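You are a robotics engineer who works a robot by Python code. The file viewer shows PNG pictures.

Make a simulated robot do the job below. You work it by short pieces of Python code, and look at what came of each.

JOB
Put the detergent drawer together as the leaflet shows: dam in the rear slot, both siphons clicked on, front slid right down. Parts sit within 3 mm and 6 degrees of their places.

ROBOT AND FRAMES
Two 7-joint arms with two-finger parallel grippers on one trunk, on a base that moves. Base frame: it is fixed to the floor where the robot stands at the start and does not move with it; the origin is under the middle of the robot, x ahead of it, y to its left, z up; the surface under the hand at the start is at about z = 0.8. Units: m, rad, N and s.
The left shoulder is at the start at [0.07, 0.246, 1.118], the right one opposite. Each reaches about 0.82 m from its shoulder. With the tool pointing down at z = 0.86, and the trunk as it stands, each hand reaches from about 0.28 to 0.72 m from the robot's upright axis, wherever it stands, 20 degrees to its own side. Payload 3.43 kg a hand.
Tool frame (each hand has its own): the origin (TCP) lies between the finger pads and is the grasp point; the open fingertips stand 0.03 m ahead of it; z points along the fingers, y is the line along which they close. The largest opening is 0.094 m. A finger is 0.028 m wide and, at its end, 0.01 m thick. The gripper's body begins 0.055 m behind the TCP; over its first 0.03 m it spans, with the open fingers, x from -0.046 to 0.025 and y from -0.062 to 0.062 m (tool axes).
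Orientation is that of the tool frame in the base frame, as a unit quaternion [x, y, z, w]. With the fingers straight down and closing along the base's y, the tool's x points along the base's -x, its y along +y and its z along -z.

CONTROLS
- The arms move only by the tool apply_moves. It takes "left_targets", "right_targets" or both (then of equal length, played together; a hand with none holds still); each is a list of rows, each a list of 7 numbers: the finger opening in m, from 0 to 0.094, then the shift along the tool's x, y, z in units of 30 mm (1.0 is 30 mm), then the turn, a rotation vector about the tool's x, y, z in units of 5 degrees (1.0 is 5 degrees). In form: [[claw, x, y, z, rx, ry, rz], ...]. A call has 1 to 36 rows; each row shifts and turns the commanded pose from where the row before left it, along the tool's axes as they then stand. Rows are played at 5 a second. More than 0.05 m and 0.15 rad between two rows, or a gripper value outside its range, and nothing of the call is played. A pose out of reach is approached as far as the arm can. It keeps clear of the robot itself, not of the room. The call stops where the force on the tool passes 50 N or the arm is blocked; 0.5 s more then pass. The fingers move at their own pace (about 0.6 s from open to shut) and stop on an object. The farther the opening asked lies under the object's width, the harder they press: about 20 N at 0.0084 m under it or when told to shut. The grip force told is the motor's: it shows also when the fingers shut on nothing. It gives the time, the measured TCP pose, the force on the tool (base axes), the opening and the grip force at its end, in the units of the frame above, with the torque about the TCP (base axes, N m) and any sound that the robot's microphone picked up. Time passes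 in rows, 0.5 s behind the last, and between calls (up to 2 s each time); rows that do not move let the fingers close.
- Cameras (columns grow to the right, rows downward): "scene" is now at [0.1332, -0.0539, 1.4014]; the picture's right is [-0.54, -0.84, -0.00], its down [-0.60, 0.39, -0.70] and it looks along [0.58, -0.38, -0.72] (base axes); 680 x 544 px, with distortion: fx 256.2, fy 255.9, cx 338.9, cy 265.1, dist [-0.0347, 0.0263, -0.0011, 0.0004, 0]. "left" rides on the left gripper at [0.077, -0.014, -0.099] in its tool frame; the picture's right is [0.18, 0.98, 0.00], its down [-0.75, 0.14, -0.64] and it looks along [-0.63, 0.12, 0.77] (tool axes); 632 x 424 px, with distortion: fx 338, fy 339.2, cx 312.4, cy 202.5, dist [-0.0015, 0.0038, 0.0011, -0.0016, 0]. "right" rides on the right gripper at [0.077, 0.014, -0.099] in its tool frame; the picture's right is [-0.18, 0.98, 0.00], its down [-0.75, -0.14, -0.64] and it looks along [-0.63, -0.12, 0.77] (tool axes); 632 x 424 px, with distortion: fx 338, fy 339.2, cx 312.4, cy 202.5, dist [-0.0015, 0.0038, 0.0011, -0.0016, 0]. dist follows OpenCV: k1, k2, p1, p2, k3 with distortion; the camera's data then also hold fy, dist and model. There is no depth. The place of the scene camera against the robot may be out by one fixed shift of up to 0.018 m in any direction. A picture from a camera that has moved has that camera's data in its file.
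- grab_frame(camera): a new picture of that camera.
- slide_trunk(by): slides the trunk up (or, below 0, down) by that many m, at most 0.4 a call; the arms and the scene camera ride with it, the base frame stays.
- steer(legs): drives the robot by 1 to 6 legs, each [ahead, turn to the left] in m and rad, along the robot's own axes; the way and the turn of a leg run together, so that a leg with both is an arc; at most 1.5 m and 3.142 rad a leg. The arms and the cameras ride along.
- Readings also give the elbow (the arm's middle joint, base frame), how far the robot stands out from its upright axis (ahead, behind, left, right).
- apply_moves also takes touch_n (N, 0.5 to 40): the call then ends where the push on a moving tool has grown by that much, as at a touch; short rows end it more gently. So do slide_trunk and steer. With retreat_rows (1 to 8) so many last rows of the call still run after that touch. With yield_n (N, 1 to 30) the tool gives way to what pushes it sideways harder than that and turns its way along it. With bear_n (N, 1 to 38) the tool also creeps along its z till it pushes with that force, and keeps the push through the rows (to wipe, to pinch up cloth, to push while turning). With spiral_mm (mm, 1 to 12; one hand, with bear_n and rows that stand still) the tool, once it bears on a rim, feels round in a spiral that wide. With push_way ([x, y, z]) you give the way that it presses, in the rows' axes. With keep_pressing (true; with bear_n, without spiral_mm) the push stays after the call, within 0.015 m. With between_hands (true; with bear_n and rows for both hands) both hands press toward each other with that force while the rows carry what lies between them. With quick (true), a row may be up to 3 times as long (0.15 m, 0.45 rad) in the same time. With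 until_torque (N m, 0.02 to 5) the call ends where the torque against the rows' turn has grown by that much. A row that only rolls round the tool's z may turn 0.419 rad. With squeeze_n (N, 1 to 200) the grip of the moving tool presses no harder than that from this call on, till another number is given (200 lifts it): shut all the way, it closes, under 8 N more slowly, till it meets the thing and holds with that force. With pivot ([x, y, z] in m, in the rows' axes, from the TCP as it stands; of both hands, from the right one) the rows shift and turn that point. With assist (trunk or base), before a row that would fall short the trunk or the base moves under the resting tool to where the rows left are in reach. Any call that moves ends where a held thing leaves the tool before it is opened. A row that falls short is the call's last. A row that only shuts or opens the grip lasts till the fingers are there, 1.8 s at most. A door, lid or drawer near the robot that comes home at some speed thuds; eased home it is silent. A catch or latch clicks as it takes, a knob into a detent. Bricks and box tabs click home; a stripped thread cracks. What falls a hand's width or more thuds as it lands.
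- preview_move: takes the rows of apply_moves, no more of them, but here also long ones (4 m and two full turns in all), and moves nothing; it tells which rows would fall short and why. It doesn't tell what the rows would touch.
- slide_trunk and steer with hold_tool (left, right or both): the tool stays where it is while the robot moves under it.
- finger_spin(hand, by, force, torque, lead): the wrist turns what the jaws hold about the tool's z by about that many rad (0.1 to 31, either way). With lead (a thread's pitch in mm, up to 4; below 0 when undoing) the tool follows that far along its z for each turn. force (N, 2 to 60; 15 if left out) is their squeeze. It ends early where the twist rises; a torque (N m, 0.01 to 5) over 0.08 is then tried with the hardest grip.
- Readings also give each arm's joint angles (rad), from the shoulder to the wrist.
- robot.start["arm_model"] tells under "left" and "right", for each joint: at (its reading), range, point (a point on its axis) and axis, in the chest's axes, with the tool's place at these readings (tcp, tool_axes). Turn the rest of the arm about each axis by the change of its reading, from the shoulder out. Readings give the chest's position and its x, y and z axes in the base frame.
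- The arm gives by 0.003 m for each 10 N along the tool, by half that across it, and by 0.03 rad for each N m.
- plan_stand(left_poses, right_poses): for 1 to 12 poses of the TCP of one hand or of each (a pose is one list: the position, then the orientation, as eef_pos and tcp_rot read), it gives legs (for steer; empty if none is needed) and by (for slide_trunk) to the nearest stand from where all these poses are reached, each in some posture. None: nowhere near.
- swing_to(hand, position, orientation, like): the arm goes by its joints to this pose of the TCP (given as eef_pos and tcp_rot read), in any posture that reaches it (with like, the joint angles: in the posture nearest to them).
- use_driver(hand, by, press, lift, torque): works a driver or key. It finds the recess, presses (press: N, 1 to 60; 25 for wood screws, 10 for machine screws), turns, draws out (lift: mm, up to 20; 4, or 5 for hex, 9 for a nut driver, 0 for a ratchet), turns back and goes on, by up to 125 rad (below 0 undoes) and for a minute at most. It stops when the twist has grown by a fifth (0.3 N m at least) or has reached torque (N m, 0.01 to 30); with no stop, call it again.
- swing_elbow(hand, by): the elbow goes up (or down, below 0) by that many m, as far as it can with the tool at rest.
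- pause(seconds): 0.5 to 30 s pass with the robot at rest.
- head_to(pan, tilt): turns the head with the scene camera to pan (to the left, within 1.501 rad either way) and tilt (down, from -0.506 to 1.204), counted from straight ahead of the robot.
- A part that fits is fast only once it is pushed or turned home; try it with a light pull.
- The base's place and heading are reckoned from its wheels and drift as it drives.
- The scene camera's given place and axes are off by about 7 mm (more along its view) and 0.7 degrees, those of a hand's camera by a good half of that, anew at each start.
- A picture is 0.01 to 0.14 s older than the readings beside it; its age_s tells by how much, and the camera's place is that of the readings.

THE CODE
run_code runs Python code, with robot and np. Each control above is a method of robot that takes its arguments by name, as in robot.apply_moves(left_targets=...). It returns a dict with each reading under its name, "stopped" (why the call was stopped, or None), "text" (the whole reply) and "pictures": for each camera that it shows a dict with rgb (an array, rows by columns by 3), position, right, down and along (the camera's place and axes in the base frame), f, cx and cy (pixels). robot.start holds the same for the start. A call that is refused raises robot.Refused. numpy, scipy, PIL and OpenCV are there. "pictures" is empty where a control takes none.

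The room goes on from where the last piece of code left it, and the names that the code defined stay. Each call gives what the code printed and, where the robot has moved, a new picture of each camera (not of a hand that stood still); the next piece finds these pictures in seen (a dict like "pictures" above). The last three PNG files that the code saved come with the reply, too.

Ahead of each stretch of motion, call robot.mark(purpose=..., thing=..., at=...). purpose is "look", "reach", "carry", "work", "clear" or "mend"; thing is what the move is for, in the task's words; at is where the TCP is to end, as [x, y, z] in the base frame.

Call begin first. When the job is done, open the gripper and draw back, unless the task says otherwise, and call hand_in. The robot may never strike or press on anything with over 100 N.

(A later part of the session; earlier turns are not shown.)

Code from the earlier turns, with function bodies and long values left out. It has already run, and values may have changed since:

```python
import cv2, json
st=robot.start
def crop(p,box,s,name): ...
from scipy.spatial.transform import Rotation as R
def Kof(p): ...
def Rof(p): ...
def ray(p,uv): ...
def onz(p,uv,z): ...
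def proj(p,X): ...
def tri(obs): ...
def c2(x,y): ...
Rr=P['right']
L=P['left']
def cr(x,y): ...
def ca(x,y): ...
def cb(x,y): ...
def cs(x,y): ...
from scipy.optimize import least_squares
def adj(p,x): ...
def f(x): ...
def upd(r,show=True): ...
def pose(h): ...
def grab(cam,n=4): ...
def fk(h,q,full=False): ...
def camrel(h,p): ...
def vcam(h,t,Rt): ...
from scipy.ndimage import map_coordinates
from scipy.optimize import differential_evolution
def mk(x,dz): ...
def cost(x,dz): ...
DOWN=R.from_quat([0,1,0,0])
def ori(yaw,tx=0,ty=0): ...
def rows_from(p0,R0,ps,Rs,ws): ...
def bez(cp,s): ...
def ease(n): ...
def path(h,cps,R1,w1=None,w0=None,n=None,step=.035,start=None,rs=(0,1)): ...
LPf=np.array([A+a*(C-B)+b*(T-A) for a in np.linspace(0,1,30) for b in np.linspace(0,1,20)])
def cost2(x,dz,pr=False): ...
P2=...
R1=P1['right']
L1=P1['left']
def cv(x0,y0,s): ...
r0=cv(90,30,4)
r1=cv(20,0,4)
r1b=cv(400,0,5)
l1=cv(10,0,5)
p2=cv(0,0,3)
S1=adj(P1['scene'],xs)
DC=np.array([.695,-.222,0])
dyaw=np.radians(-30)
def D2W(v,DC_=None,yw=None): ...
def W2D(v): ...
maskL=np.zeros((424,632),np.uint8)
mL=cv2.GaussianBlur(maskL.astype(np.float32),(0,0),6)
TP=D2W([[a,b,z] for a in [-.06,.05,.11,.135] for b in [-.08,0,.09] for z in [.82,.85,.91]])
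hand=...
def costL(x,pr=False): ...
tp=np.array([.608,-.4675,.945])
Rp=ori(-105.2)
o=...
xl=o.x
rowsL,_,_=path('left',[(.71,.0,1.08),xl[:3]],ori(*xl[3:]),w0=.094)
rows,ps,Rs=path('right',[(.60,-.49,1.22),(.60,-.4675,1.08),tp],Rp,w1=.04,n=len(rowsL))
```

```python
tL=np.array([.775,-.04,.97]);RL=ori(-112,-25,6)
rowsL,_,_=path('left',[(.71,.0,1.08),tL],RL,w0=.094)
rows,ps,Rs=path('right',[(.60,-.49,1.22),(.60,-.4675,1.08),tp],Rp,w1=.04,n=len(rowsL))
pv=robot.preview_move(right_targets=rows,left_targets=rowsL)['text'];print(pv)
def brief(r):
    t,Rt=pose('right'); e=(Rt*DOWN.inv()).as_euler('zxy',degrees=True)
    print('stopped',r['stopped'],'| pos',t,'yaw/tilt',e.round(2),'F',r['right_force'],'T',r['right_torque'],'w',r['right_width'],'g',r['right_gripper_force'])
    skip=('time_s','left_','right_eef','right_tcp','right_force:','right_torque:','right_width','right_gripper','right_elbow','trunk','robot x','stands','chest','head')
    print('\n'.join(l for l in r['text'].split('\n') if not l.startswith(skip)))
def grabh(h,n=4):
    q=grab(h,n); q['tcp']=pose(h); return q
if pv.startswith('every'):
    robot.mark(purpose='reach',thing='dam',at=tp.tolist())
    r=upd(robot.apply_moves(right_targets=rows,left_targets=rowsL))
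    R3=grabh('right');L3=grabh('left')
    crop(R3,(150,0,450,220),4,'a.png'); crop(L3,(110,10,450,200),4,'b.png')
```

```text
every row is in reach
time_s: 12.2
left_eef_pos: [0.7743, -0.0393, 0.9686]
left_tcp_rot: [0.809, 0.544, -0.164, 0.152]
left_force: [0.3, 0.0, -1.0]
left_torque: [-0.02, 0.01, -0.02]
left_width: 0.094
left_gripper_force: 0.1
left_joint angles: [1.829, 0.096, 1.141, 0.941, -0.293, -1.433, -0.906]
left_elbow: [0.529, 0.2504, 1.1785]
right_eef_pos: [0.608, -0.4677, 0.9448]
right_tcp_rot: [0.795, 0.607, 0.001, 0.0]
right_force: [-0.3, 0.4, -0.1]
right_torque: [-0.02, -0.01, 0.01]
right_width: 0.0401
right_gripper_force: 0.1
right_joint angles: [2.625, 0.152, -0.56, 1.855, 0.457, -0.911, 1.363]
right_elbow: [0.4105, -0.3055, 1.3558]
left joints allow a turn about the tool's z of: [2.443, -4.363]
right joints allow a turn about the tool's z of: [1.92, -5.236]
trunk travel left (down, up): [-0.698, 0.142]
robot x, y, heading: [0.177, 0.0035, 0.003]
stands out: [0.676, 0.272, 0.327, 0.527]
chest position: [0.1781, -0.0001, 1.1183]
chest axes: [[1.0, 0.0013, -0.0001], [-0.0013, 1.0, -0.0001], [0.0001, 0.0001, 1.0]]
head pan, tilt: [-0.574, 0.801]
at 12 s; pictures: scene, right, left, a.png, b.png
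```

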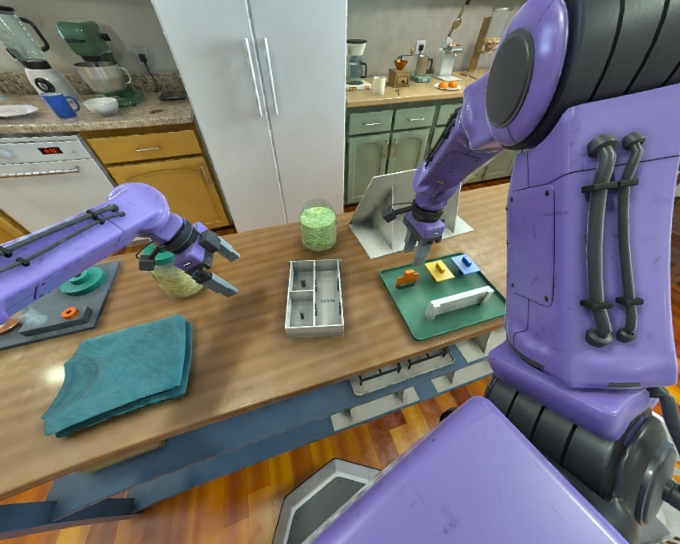

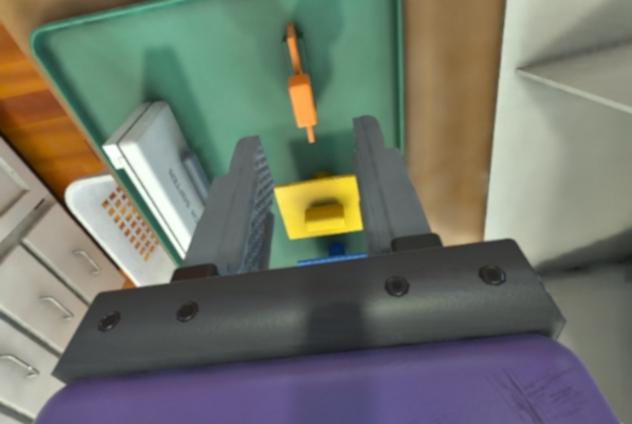

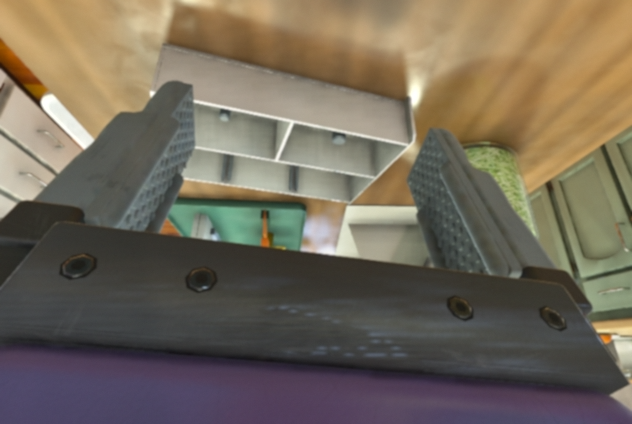

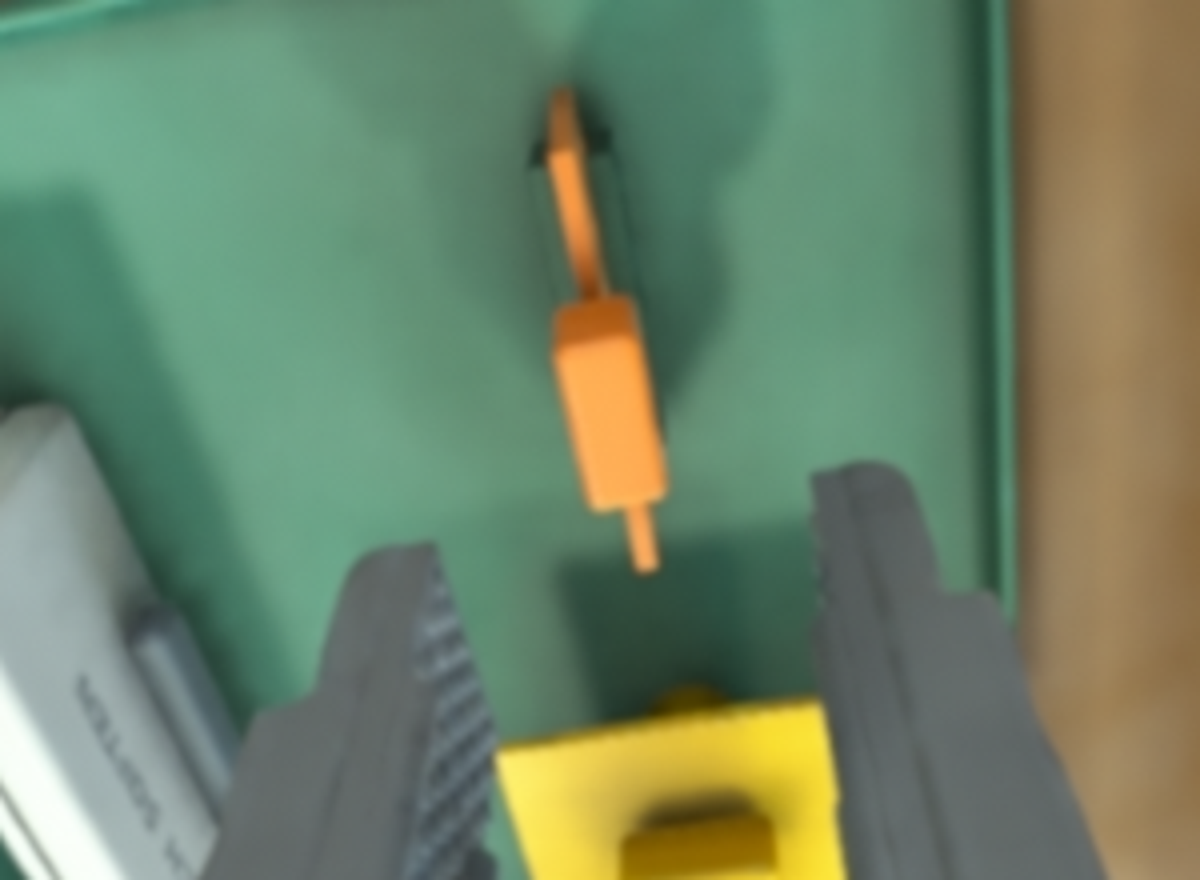

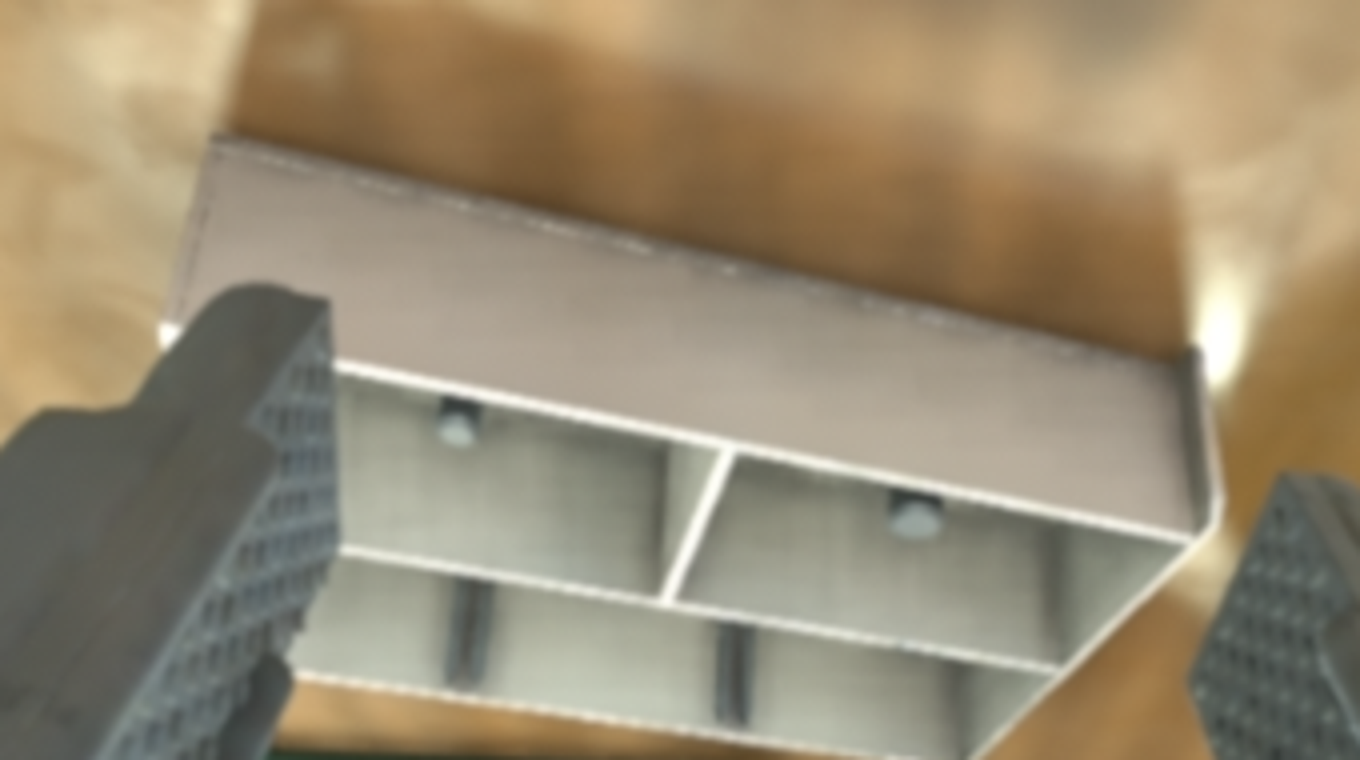

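```python
r3=cv(150,0,4); l3=cv(110,10,4); ra=cv(400,120,5); lb=cv(90,40,5)
V={'R0':(Rr,'right',0),'L0':(L,'left',0),'R1':(R1,'right',1),'L1':(L1,'left',1),'R2':(P2,'right',1),'R3':(R3,'right',1),'L3':(L3,'left',1)}
# parameters: name -> (initial, prior sigma)
PR={}
for h in ['right','left']:
    for i in range(6): PR[f'{h}{i}']=(0,.003 if i<3 else .005)
for i,s in enumerate([.003,.003,.004]): PR[f'odo{i}']=(0,s)
PR.update(xf=(.007,.004),zf=(.03,.001),wf=(0,.001),
 dx=(.695,.02),dy=(-.222,.02),dyaw=(np.radians(-30),.1),z0=(.8,.01),H=(.048,.01),Lh=(.11,.01),Wh=(.07,.01),t=(.0025,.0005),Fh=(.076,.01),bm=(0,.005),am=(0,.01),
 p1a=(-.055,.01),p2a=(.055,.01),pb=(.035,.01),ph=(.033,.01),s1=(-.045,.02),s2=(.04,.02),sh=(.043,.01),
 mx=(.608,.01),my=(-.4675,.01),myaw=(np.radians(-15.2),.05),mz=(.803,.01),mH=(.04,.01),mW=(.033,.005),mT=(.056,.01),mtw=(.013,.003),mtt=(.006,.003),mlean=(0,.03),
 yx=(.578,.01),yy=(-.5625,.01),yyaw=(np.radians(-15),.05),yz=(.836,.01),yL=(.036,.005),yW=(.03,.005),yT=(.018,.01),
 bx=(.554,.01),by=(-.649,.01),byaw=(np.radians(-15),.05),bz=(.836,.01),bL=(.036,.005),bW=(.03,.005))
def loc(x,y,z,yaw,v):
    c,s=np.cos(yaw),np.sin(yaw); return np.array([x+c*v[0]-s*v[1],y+s*v[0]+c*v[1],z+v[2]])
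OB=[]
def ob(v,expr,uv,sig=.6): OB.append((v,expr,compile(expr,'','eval'),np.array(uv,float),sig))
ob('R0','D(-Lh,Wh,H)',ra(1025,355),1);ob('R0','D(-Lh,-Wh,H)',ra(574,205));ob('R0','D(-Lh,-Wh,0)',ra(485,103));ob('R0','D(-Lh+t/2,bm,H)',ra(800,288))
ob('L0','D(-Lh,Wh,H)',lb(786,552));ob('L0','D(-Lh,-Wh,H)',lb(240,201));ob('L0','D(-Lh,-Wh,0)',lb(320,125),1);ob('L0','D(-Lh+t/2,bm,H)',lb(528,395));ob('L0','D(-Lh,Wh,0)',lb(808,460),1);ob('L0','D(am,Wh-t/2,H)',lb(563,806));ob('L0','D(p1a,pb,ph)',lb(570,590))
ob('R1','D(am,bm,H)',r1b(664,609));ob('R1','D(am,Wh-t/2,H)',r1b(907,693));ob('R1','D(p1a,pb,ph)',r1b(945,390));ob('R1','D(p2a,pb,ph)',r1b(583,817));ob('R1','D(-Lh+t/2,bm,H)',r1b(1088,75),1)
ob('L1','D(am,bm,H)',l1(646,162));ob('L1','D(am,Wh-t/2,H)',l1(952,382));ob('L1','D(p1a,pb,ph)',l1(955,28));ob('L1','D(p2a,pb,ph)',l1(721,448),1);ob('L1','D(Lh-t/2,-Fh,H)',l1(84,349));ob('L1','D(Lh-t/2,-Wh+t/2,H)',l1(121,369));ob('L1','D(Lh-t/2,bm,H)',l1(459,569))
ob('L3','D(am,bm,H)',l3(667,602));ob('L3','D(am,Wh-t/2,H)',l3(730,447));ob('L3','D(p1a,pb,ph)',l3(458,430));ob('L3','D(p2a,pb,ph)',l3(916,521));ob('L3','D(Lh-t/2,Wh-t/2,H)',l3(1196,541));ob('L3','D(Lh-t/2,bm,H)',l3(1063,672));ob('L3','D(-Lh,Wh,0)',l3(212,134),1);ob('L3','D(-Lh,Wh,H)',l3(160,323));ob('L3','D(Lh-t/2,Fh,H)',l3(1216,521),1);ob('L3','D(s1,-Wh+t+.002,sh)',l3(465,684),1);ob('L3','D(s2,-Wh+t+.002,sh)',l3(733,722),1)
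ob('R1','D(s1,bm-t/2-.002,sh)',r1b(803,398),1);ob('R1','D(s2,bm-t/2-.002,sh)',r1b(538,730),1);ob('L1','D(s2,-Wh+t+.002,sh)',l1(240,60),1)
ob('R0','M(mtt,-mtw,mT)',r0(875,776));ob('R0','M(mtt,mtw,mT)',r0(955,780));ob('R0','M(0,-mW,mH)',r0(815,722));ob('R0','M(0,mW,mH)',r0(1014,736))
ob('R1','M(mtt,-mtw,mT)',r1(1005,358));ob('R1','M(mtt,mtw,mT)',r1(1114,367));ob('R1','M(-mtt,-mtw,mT)',r1(1005,310));ob('R1','M(0,-mW,mH)',r1(927,298));ob('R1','M(0,mW,mH)',r1(1199,322))
ob('R3','M(0,mW,mH)',r3(565,151));ob('R3','M(0,-mW,mH)',r3(648,573));ob('R3','M(0,mW,0)',r3(562,88));ob('R3','M(-mtt,-mtw,mT)',r3(590,513));ob('R3','M(mtt,-mtw,mT)',r3(668,498));ob('R3','M(-mtt,mtw,mT)',r3(553,349));ob('R3','M(mtt,mtw,mT)',r3(639,332))
for v,cf,l in [('R0',r0,[(511,593),(703,606),(701,777),(532,767)]),('R1',r1,[(499,79),(763,102),(789,406),(562,386)])]:
    for e,uv in zip(['Y(-yL,-yW,0)','Y(-yL,yW,0)','Y(yL,yW,0)','Y(yL,-yW,0)'],l): ob(v,e,cf(*uv))
ob('R3','Y(-yL,yW,0)',r3(496,753));ob('R3','Y(yL,yW,0)',r3(823,704));ob('R0','Y(0,0,yT)',r0(601,723));ob('R1','Y(0,0,yT)',r1(630,275))
for e,uv in zip(['Bl(-bL,-bW,0)','Bl(-bL,bW,0)','Bl(bL,bW,0)','Bl(bL,-bW,0)'],[(80,39),(350,65),(433,378),(200,358)]): ob('R1',e,r1(*uv))
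ob('R0','Bl(-bL,-bW,0)',r0(212,573));ob('R2','Bl(bL,-bW,0)',p2(757,668));ob('R2','Bl(bL,bW,0)',p2(660,680));ob('R1','Bl(0,0,yT)',r1(228,242));ob('R2','Bl(0,0,yT)',p2(722,742))
Rr['tcp']=(np.array(st['right_eef_pos']),R.from_quat(st['right_tcp_rot']))
ob('R0','TL(xf,-.04695-wf,zf)',r0(442,465),1);ob('R0','TL(xf,.04695+wf,zf)',r1b(82,535),1);ob('R3','TL(xf,-.02005-wf,zf)',r3(434,542),1);ob('R3','TL(xf,.02005+wf,zf)',r3(811,474),1)
ob('L3','TL(xf,-.047-wf,zf)',l3(329,299),1);ob('L3','TL(xf,.047+wf,zf)',l3(1281,472),1)
EXTRA={}
def camfix(p,x):
    q=dict(p); Rm=Rof(p); U,_,Vt=np.linalg.svd(Rm); Rm=U@Vt
    q['position']=p['position']+Rm@np.array(x[:3]); q['right'],q['down'],q['along']=(Rm@R.from_rotvec(x[3:]).as_matrix()).T; return q
def fixv(name,g):
    p,h,grp=V[name]; q=camfix(p,[g[f'{h}{i}'] for i in range(6)])
    return q
def env(g):
    e=dict(g); e['np']=np
    e['D']=lambda *v:loc(g['dx'],g['dy'],g['z0'],g['dyaw'],v)
    e['M']=lambda *v:loc(g['mx'],g['my'],g['mz'],g['myaw'],(v[0]+g['mlean']*v[2],v[1],v[2]))
    e['Y']=lambda *v:loc(g['yx'],g['yy'],g['yz'],g['yyaw'],v)
    e['Bl']=lambda *v:loc(g['bx'],g['by'],g['bz'],g['byaw'],v)
    for k,fn in EXTRA.items(): e[k]=(lambda fn:lambda *v:fn(g,e,v))(fn)
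    return e
G={}
def solve(show=1.5):
    global G
    names=list(PR); x0=np.array([PR[n][0] for n in names],float); sg=np.array([PR[n][1] for n in names])
    def res(z,raw=False):
        g=dict(zip(names,x0+z*sg)); e=env(g); out=[]
        for vn in V:
            os_=[o for o in OB if o[0]==vn]
            if not os_: continue
            q=fixv(vn,g)
            if 'tcp' in q: e['TL']=lambda *v:q['tcp'][0]+q['tcp'][1].apply(v)
            X=np.array([eval(o[2],e) for o in os_])
            if V[vn][2]==0:
                X=np.array([x if o[1].startswith('TL') else loc(g['odo0'],g['odo1'],0,g['odo2'],x) for x,o in zip(X,os_)])
            d=proj(q,X)-np.array([o[3] for o in os_])
            out+= [(o[0],o[1],dd) for o,dd in zip(os_,d)] if raw else list((d/np.array([[o[4]] for o in os_])).ravel())
        return out if raw else np.r_[out,z]
    z0=np.array([(G.get(n,PR[n][0])-PR[n][0])/PR[n][1] for n in names])
    s=least_squares(res,z0,loss='soft_l1',f_scale=2,diff_step=None,x_scale=1.,jac=lambda z:np.array([(res(z+1e-4*np.eye(len(z))[i])-r0_)/1e-4 for r0_ in [res(z)] for i in range(len(z))]).T,max_nfev=25)
    G=dict(zip(names,x0+s.x*sg)); sd=np.sqrt(np.diag(np.linalg.inv(s.jac.T@s.jac)))*sg
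    print('; '.join(f"{n} {np.degrees(G[n]):.2f}°±{np.degrees(d):.2f}" if 'yaw' in n else f"{n} {G[n]*1e3:.1f}±{d*1e3:.1f}" for n,d in zip(names,sd)))
    rr=res(s.x,True); print('rms',np.sqrt(np.mean([d@d for _,_,d in rr])))
    for v,e_,d in rr:
        if np.linalg.norm(d)>show: print(v,e_,d.round(1))
solve()
```

```text
right0 1.1±0.4; right1 0.5±0.9; right2 -5.3±0.9; right3 2.7±1.8; right4 -0.2±1.1; right5 7.9±2.2; left0 0.0±0.5; left1 0.9±1.0; left2 8.3±1.1; left3 -6.9±2.8; left4 4.4±1.9; left5 -0.3±1.7; odo0 0.3±0.7; odo1 0.9±1.2; odo2 -2.5±1.8; xf 13.6±0.8; zf 30.4±0.9; wf 0.7±0.4; dx 700.6±0.4; dy -218.6±0.5; dyaw -29.11°±0.15; z0 799.4±1.3; H 48.5±0.8; Lh 110.6±0.4; Wh 69.2±0.3; t 2.6±0.4; Fh 75.2±0.6; bm 1.0±0.4; am -1.7±0.4; p1a -56.5±0.4; p2a 53.2±0.5; pb 34.9±0.4; ph 33.8±0.9; s1 -46.9±0.8; s2 31.9±0.8; sh 46.6±1.1; mx 601.6±0.5; my -464.0±0.3; myaw -16.17°±0.34; mz 809.3±2.9; mH 39.4±2.1; mW 33.1±0.3; mT 55.5±2.1; mtw 12.7±0.2; mtt 5.9±0.2; mlean 48.3±8.2; yx 573.2±0.5; yy -559.4±0.6; yyaw -16.04°±0.32; yz 841.7±1.9; yL 35.2±0.3; yW 28.9±0.2; yT 17.5±0.7; bx 549.5±0.5; by -647.4±1.1; byaw -16.12°±0.34; bz 839.3±2.6; bL 35.9±0.3; bW 28.7±0.3
rms 1.1732156293112441
R0 TL(xf,.04695+wf,zf) [-2.3 -0. ]
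R3 Y(-yL,yW,0) [-1.8  0.5]
R3 Y(yL,yW,0) [ 8.3 -0.7]
at 12 s; pictures: none, as the robot has not moved
```

```python
OB[:]=[o for o in OB if not (o[0]=='R3' and o[1]=='Y(yL,yW,0)')]
def nuis(v,sp=.0003,sr=.001):
    for i in range(6): PR[f'_{v}_{i}']=(0,sp if i<3 else sr)
for v in V: nuis(v,*( (.0015,.002) if v in('R1','L1') else (.0003,.001)))
def fixv(name,g):
    p,h,grp=V[name]; return camfix(p,[g[f'{h}{i}']+g.get(f'_{name}_{i}',0) for i in range(6)])
import io,contextlib,re
_solve=solve
def solve(show=1.5):
    b=io.StringIO()
    with contextlib.redirect_stdout(b): _solve(show)
    print(re.sub(r'; _[^;\n]*','',b.getvalue()))
PR['xf']=(.014,.001)
solve()
```

```text
right0 0.8±0.5; right1 0.0±1.0; right2 -4.5±1.2; right3 2.7±2.5; right4 -0.1±1.7; right5 6.6±2.5; left0 0.4±0.7; left1 0.9±1.0; left2 8.4±1.3; left3 -3.6±3.0; left4 3.4±2.5; left5 -1.5±2.4; odo0 0.3±1.2; odo1 0.4±1.5; odo2 -1.9±2.2; xf 14.1±0.7; zf 30.2±0.9; wf 0.5±0.4; dx 700.4±0.6; dy -218.9±0.8; dyaw -28.99°±0.19; z0 798.0±1.4; H 48.5±0.8; Lh 110.9±0.4; Wh 69.3±0.3; t 2.8±0.4; Fh 75.2±0.6; bm 1.0±0.4; am -1.6±0.4; p1a -56.5±0.4; p2a 53.3±0.5; pb 34.8±0.4; ph 33.6±0.9; s1 -47.0±0.8; s2 31.9±0.8; sh 46.5±1.1; mx 601.4±0.6; my -464.3±0.7; myaw -16.10°±0.34; mz 807.9±3.0; mH 39.6±2.2; mW 33.1±0.3; mT 55.7±2.2; mtw 12.7±0.2; mtt 5.9±0.2; mlean 48.7±8.4; yx 574.2±0.6; yy -560.7±0.9; yyaw -16.03°±0.32; yz 839.0±1.9; yL 35.9±0.3; yW 29.0±0.2; yT 17.5±0.7; bx 549.7±0.7; by -647.8±1.3; byaw -16.04°±0.35; bz 838.4±2.6; bL 35.9±0.3; bW 28.8±0.3
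rms 0.5938755599208992
at 12 s; pictures: none, as the robot has not moved
```

```python
CMD={'right':(tp,Rp)}
def go(cps,Rt,w1=None,w0=None,n=None,step=.035,rs=(0,1),extra=0,meas=False,**kw):
    rows,ps,Rs=path('right',cps,Rt,w1=w1,w0=w0,n=n,step=step,rs=rs,start=None if meas else CMD['right'])
    rows+= [[rows[-1][0],0,0,0,0,0,0]]*extra
    r=upd(robot.apply_moves(right_targets=rows,**kw),False); brief(r)
    CMD['right']=(np.array(cps[-1],float),Rt) if not r['stopped'] else pose('right')
    return r
tg=np.array([.6036,-.465,.873]);Rg=ori(-106.1)
robot.mark(purpose='reach',thing='dam',at=tg.tolist())
r=go([tg+[0,0,.035],tg],Rg,w0=.04,w1=.028,step=.02)
R4=grabh('right');crop(R4,(190,0,430,230),5,'a.png')
```

```text
stopped None | pos [ 0.604  -0.465   0.8732] yaw/tilt [-106.26    0.11    0.23] F [-0.1, 0.3, -0.1] T [0.0, -0.04, 0.04] w 0.0278 g 0.1
right_joint angles: [2.473, 0.227, -0.51, 1.859, 0.445, -0.714, 1.29]
right joints allow a turn about the tool's z of: [2.094, -5.585]
at 14 s; pictures: scene, right, a.png
```

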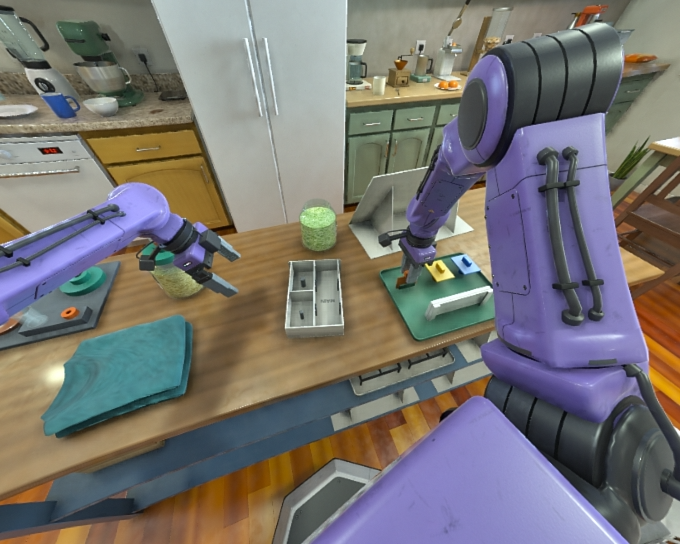

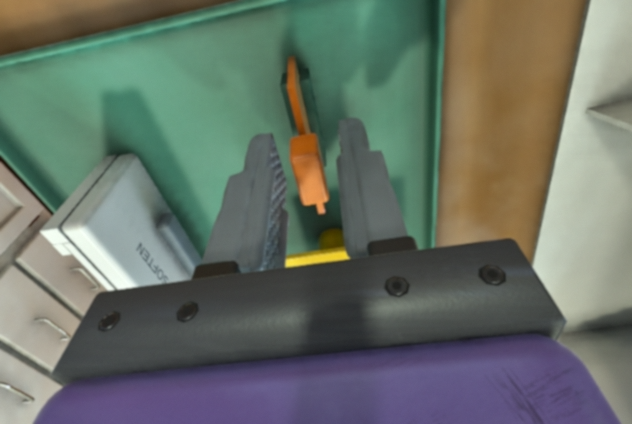

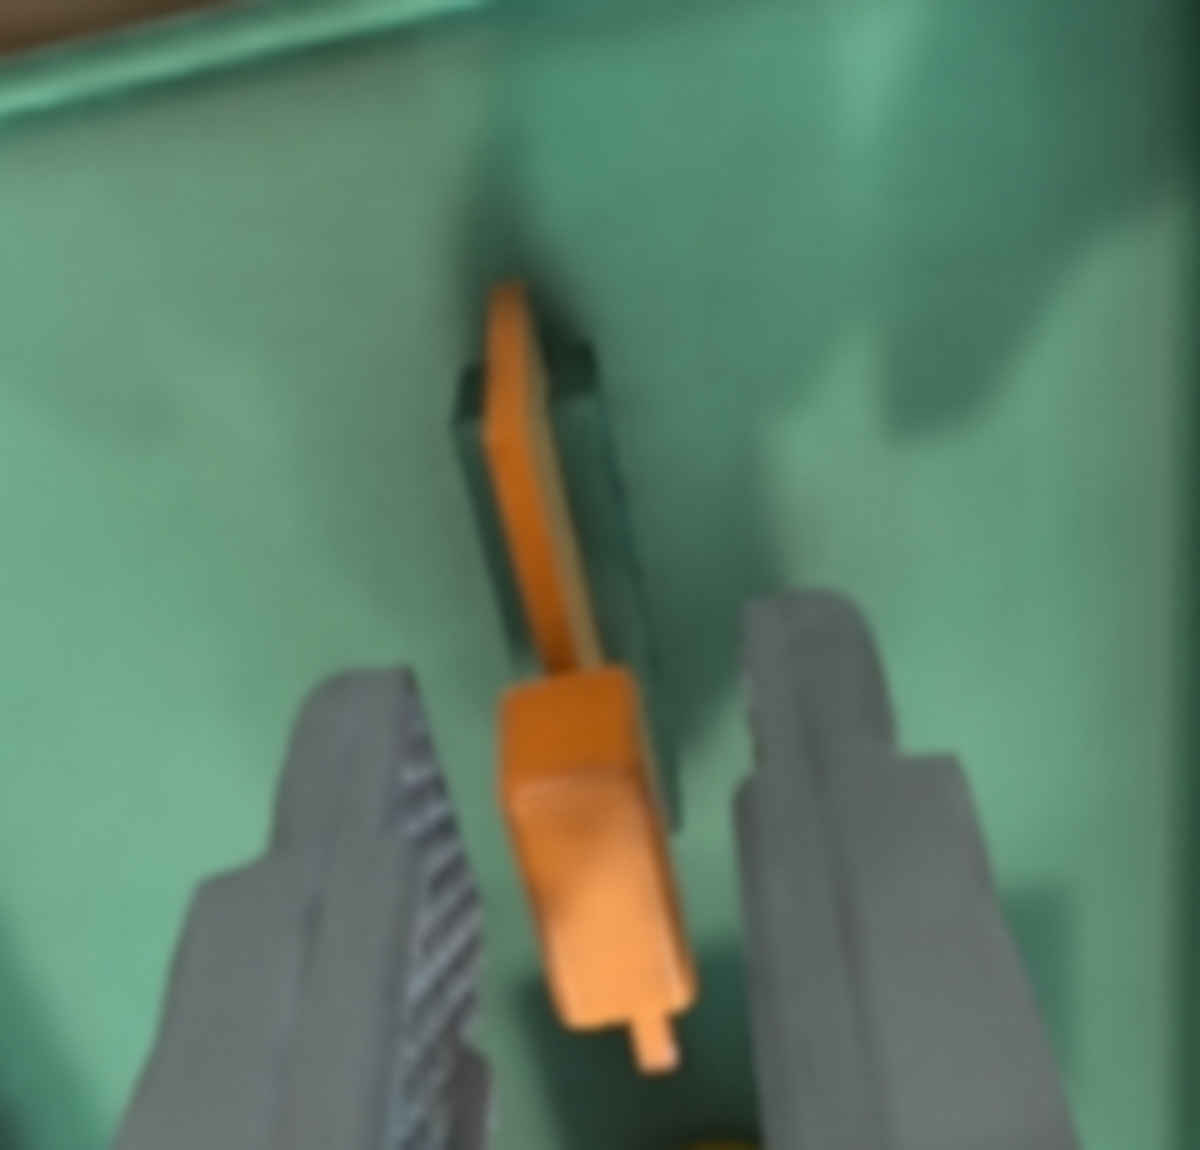

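```python
r4=cv(190,0,5); V['R4']=(R4,'right',1);nuis('R4')
ob('R4','M(0,mW,mH)',r4(507,432),1);ob('R4','M(0,-mW,mH)',r4(660,1072));ob('R4','M(0,mW,0)',r4(508,283));ob('R4','M(-mtt,-mtw,mT)',r4(566,1034));ob('R4','M(mtt,-mtw,mT)',r4(697,1008));ob('R4','M(-mtt,mtw,mT)',r4(501,797));ob('R4','M(mtt,mtw,mT)',r4(644,771),1)
ob('R4','TL(xf,-.0139-wf,zf)',r4(409,665),1);ob('R4','TL(xf,.0139+wf,zf)',r4(746,603),1)
solve()
e=env(G);print(e['M'](0,0,0.005),e['M'](0,0,.048))
tg2=np.r_[e['M'](0,0,0.008)[:2],.873]
robot.mark(purpose='reach',thing='dam',at=tg2.tolist())
r=go([tg2],Rg,w0=.028,w1=0,n=3,extra=1,squeeze_n=25)
R5=grabh('right');crop(R5,(190,0,430,230),5,'a.png')
```

```text
right0 1.4±0.4; right1 0.4±0.9; right2 -5.0±1.2; right3 2.9±2.1; right4 -1.3±1.6; right5 5.5±2.3; left0 0.4±0.6; left1 1.2±1.0; left2 8.0±1.2; left3 -3.0±2.9; left4 3.2±2.4; left5 -1.3±2.4; odo0 0.2±1.2; odo1 -0.0±1.4; odo2 -2.1±2.1; xf 13.9±0.7; zf 30.3±0.9; wf 0.8±0.3; dx 700.3±0.6; dy -218.6±0.8; dyaw -29.00°±0.18; z0 798.2±1.4; H 48.5±0.8; Lh 110.9±0.4; Wh 69.3±0.3; t 2.7±0.4; Fh 75.2±0.6; bm 1.0±0.4; am -1.6±0.4; p1a -56.5±0.4; p2a 53.3±0.5; pb 34.9±0.4; ph 33.6±0.9; s1 -47.0±0.8; s2 31.9±0.8; sh 46.5±1.1; mx 601.2±0.4; my -463.9±0.6; myaw -16.04°±0.26; mz 807.9±2.2; mH 40.1±1.4; mW 33.2±0.2; mT 56.7±1.4; mtw 12.4±0.1; mtt 5.8±0.1; mlean 50.5±5.5; yx 574.1±0.6; yy -560.2±0.8; yyaw -16.01°±0.32; yz 839.8±1.7; yL 35.9±0.3; yW 29.0±0.2; yT 17.4±0.7; bx 549.7±0.7; by -647.4±1.1; byaw -16.01°±0.35; bz 839.2±2.3; bL 35.9±0.3; bW 28.8±0.3
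rms 0.6571738118678968
R1 D(-Lh+t/2,bm,H) [ 0.9 -1.3]
R4 M(0,mW,mH) [0.5 1.5]

[ 0.6015 -0.4639  0.8129] [ 0.6035 -0.4645  0.8559]
stopped None | pos [ 0.6016 -0.4636  0.8727] yaw/tilt [-106.26    0.11    0.23] F [0.8, 0.1, 0.3] T [-0.04, -0.02, -0.01] w 0.011 g 20.2
right_joint angles: [2.478, 0.225, -0.51, 1.868, 0.445, -0.71, 1.288]
right joints allow a turn about the tool's z of: [2.094, -5.585]
at 15 s; pictures: scene, right, a.png
```

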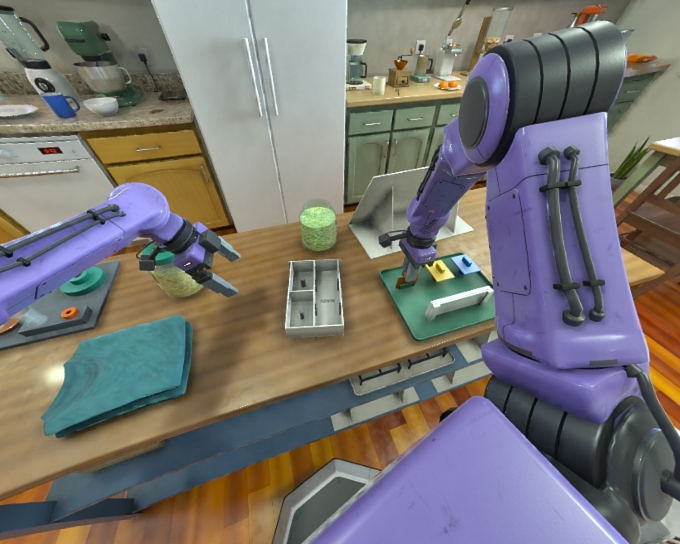

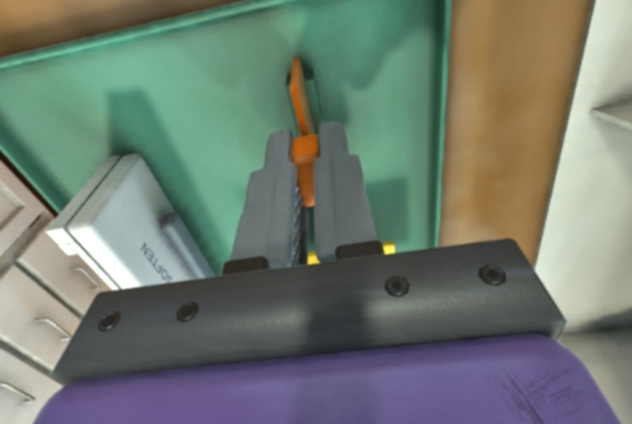

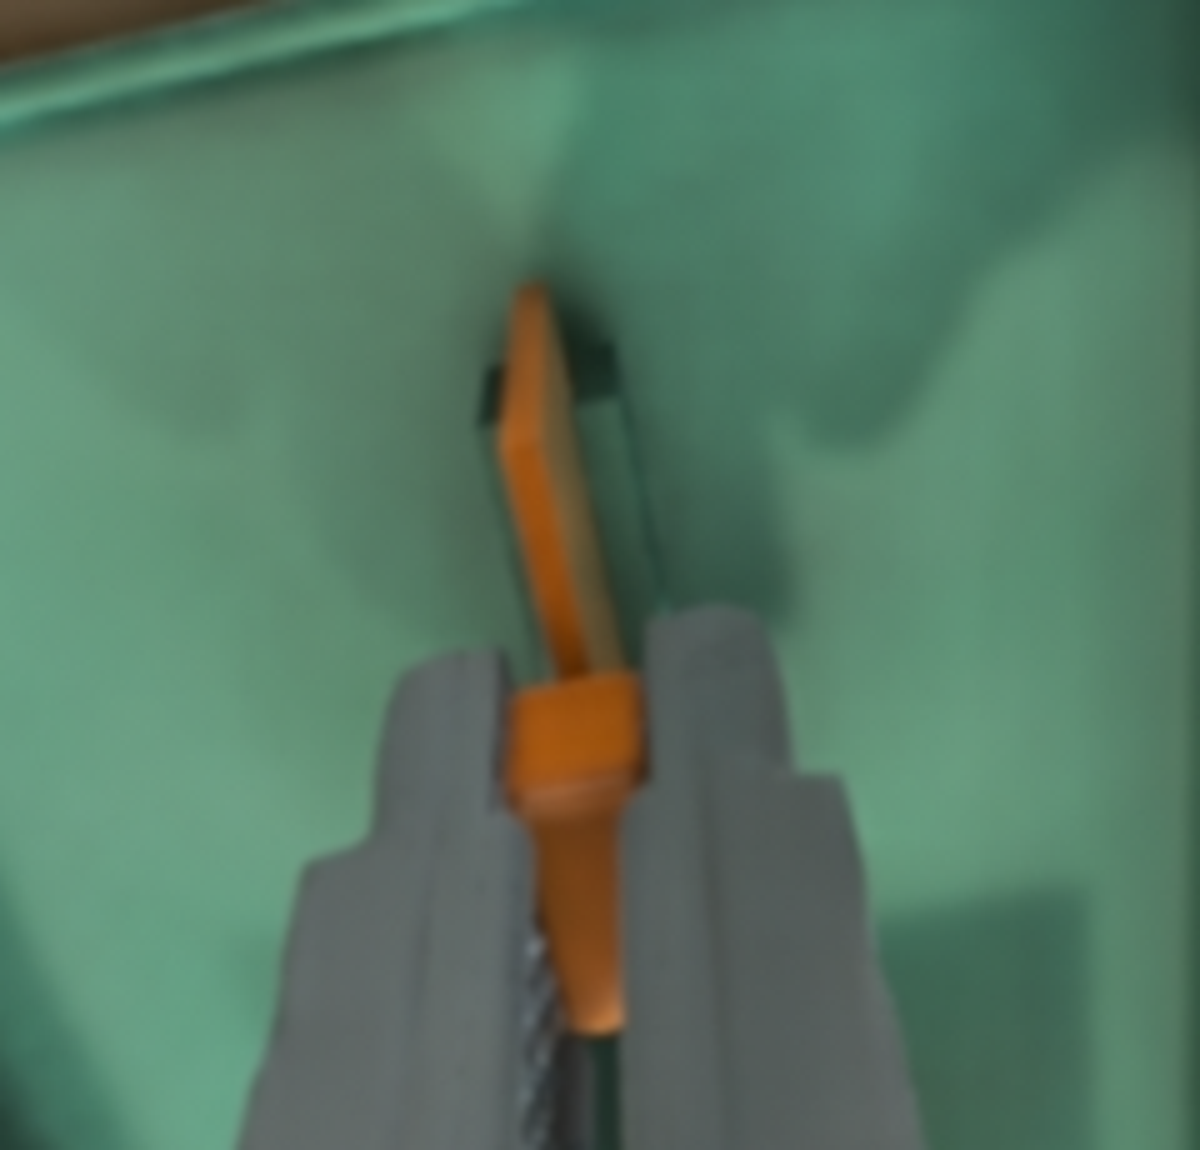

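```python
e=env(G)
bs=(-(G['Wh']-G['t'])+G['bm']-G['t']/2)/2
th=e['D'](G['s1'],bs,0);th[2]=.923; Rh=ori(np.degrees(G['dyaw'])-90)
robot.mark(purpose='carry',thing='dam',at=th.tolist())
up=lambda p,z:np.r_[p[:2],z]
r=go([up(tg2,.92),up(tg2,.96),up(th,.97),th],Rh,w0=0,w1=0,step=.035,rs=(.2,.95))
R6=grabh('right');L6=grabh('left');crop(R6,(120,0,520,230),3.5,'a.png');crop(L6,(170,80,330,220),7,'b.png')
S6=grab('scene');crop(S6,(280,270,355,345),12,'c.png')
```

```text
stopped None | pos [ 0.6454 -0.2244  0.9249] yaw/tilt [-119.07    0.26    0.02] F [0.0, 0.3, 0.4] T [0.02, -0.04, -0.01] w 0.0109 g 20.1
right_joint angles: [2.639, -0.197, -0.052, 1.965, 0.529, -0.813, 2.096]
right joints allow a turn about the tool's z of: [0.349, -6.283]
at 19 s; pictures: scene, right, a.png, b.png, c.png
```

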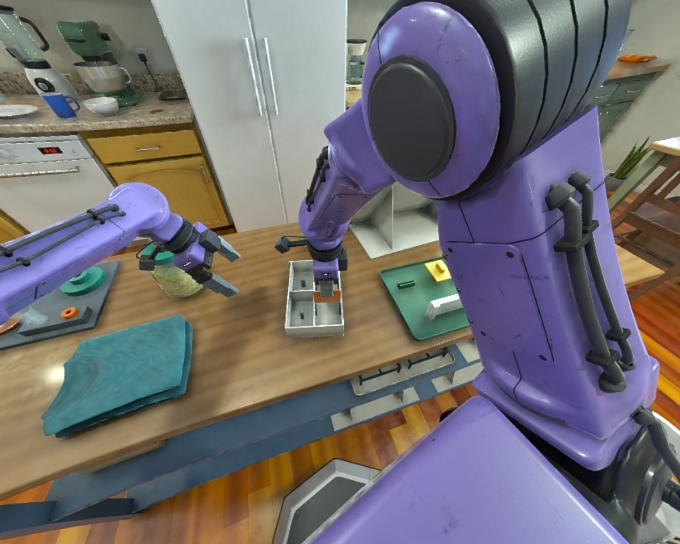

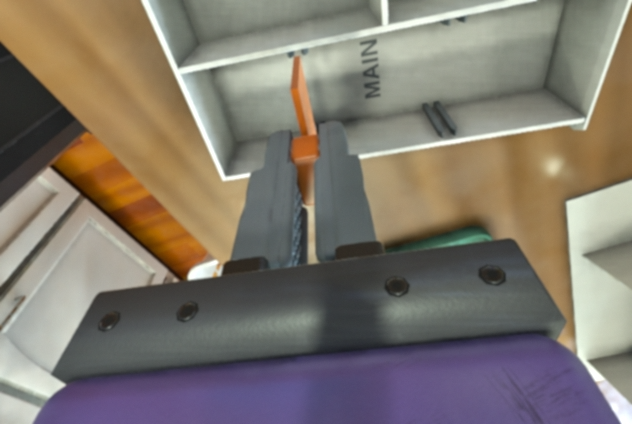

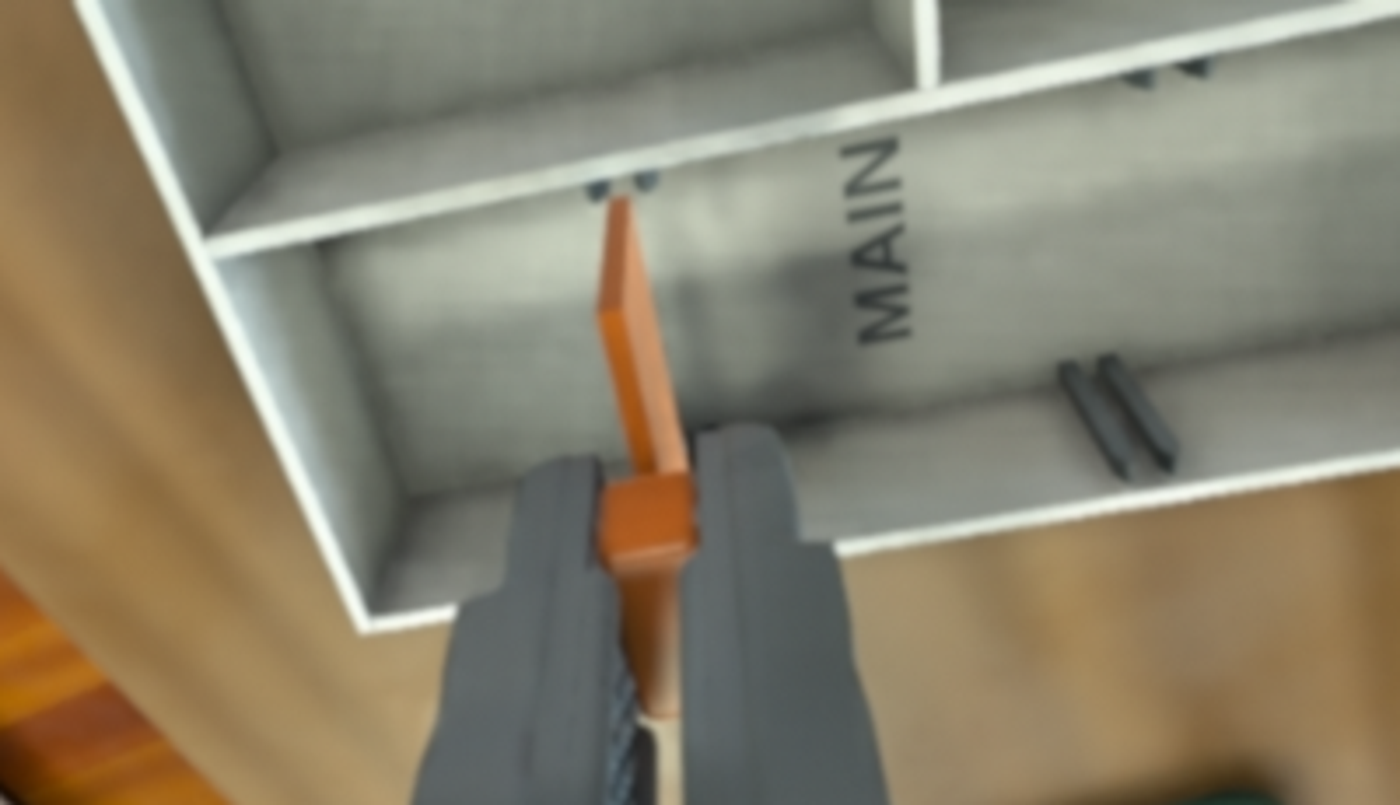

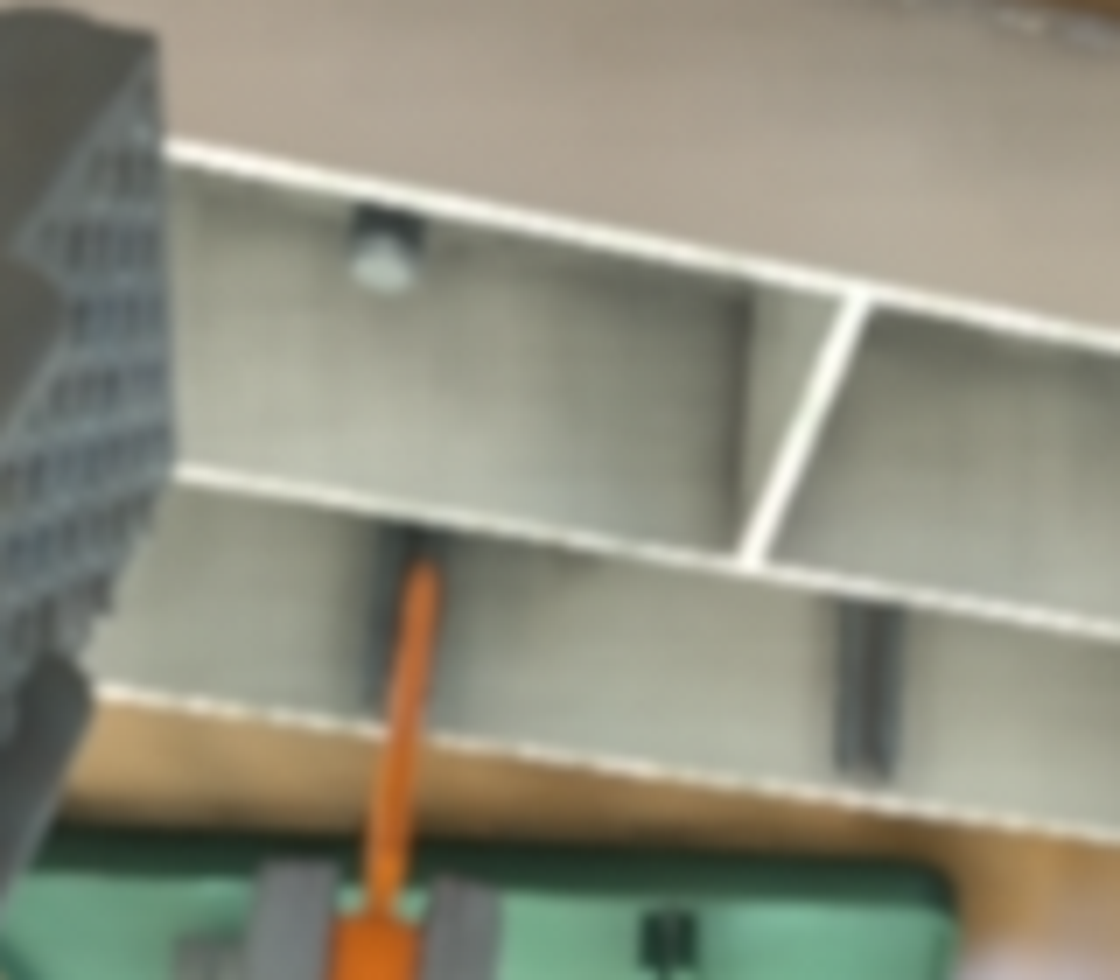

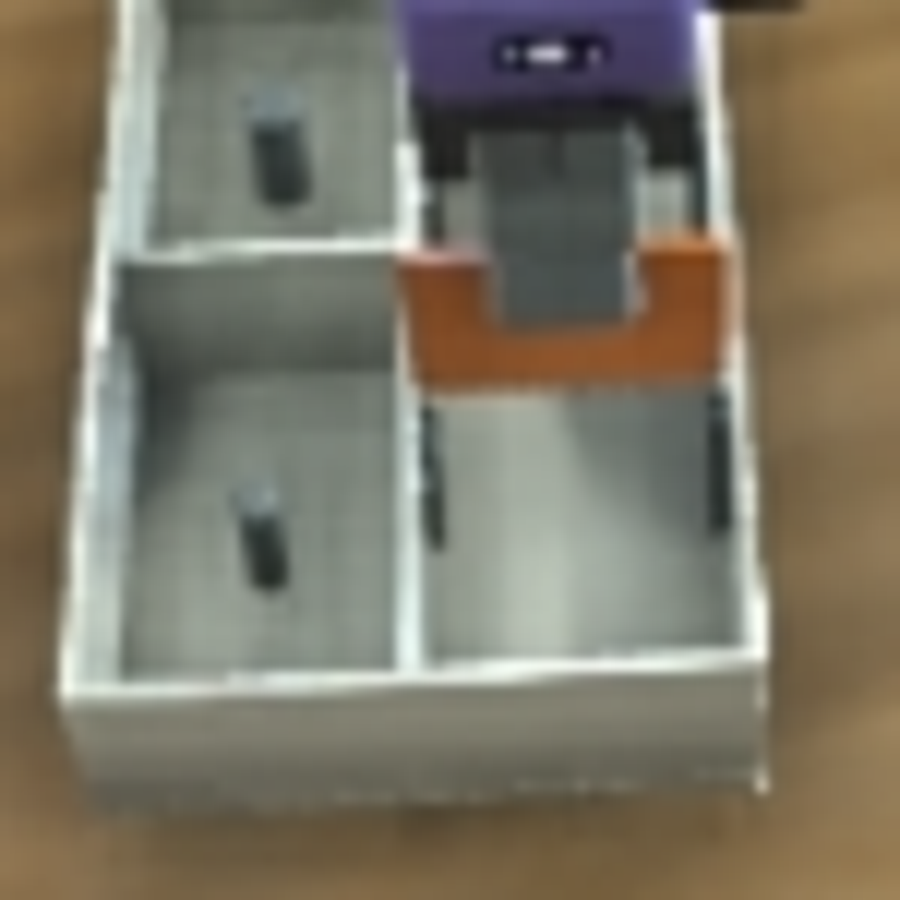

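```python
g_=robot.grab_frame(camera='right'); print(g_['text']); print(th)
print(R6['position'],R6['tcp'][0]+R6['tcp'][1].apply([.077,.014,-.099]))
for q in (R3,R4,R5,R6): print(q['tcp'][1].inv().apply(q['position']-q['tcp'][0]), R.from_matrix(q['tcp'][1].inv().as_matrix()@Rof(q)).as_rotvec())
print(L3['position'],L6['position'])
crop(R6,(260,10,400,110),10,'a.png');crop(R6,(400,0,632,170),6,'b.png');crop(R6,(150,40,270,200),8,'c.png')
```

```text
taken
[ 0.643  -0.2251  0.923 ]
[ 0.6943 -0.1643  1.023 ] [ 0.6951 -0.1643  1.0242]
[ 0.0782  0.0141 -0.0988] [-0.5046 -0.6116  1.6745]
[ 0.0782  0.0134 -0.0992] [-0.5071 -0.6085  1.6766]
[ 0.0758  0.0152 -0.1004] [-0.5057 -0.6071  1.6775]
[ 0.0767  0.0133 -0.0978] [-0.5039 -0.6109  1.6768]
[0.7986 0.071  1.0257] [0.7985 0.0707 1.0258]
at 19 s; pictures: a.png, b.png, c.png
```

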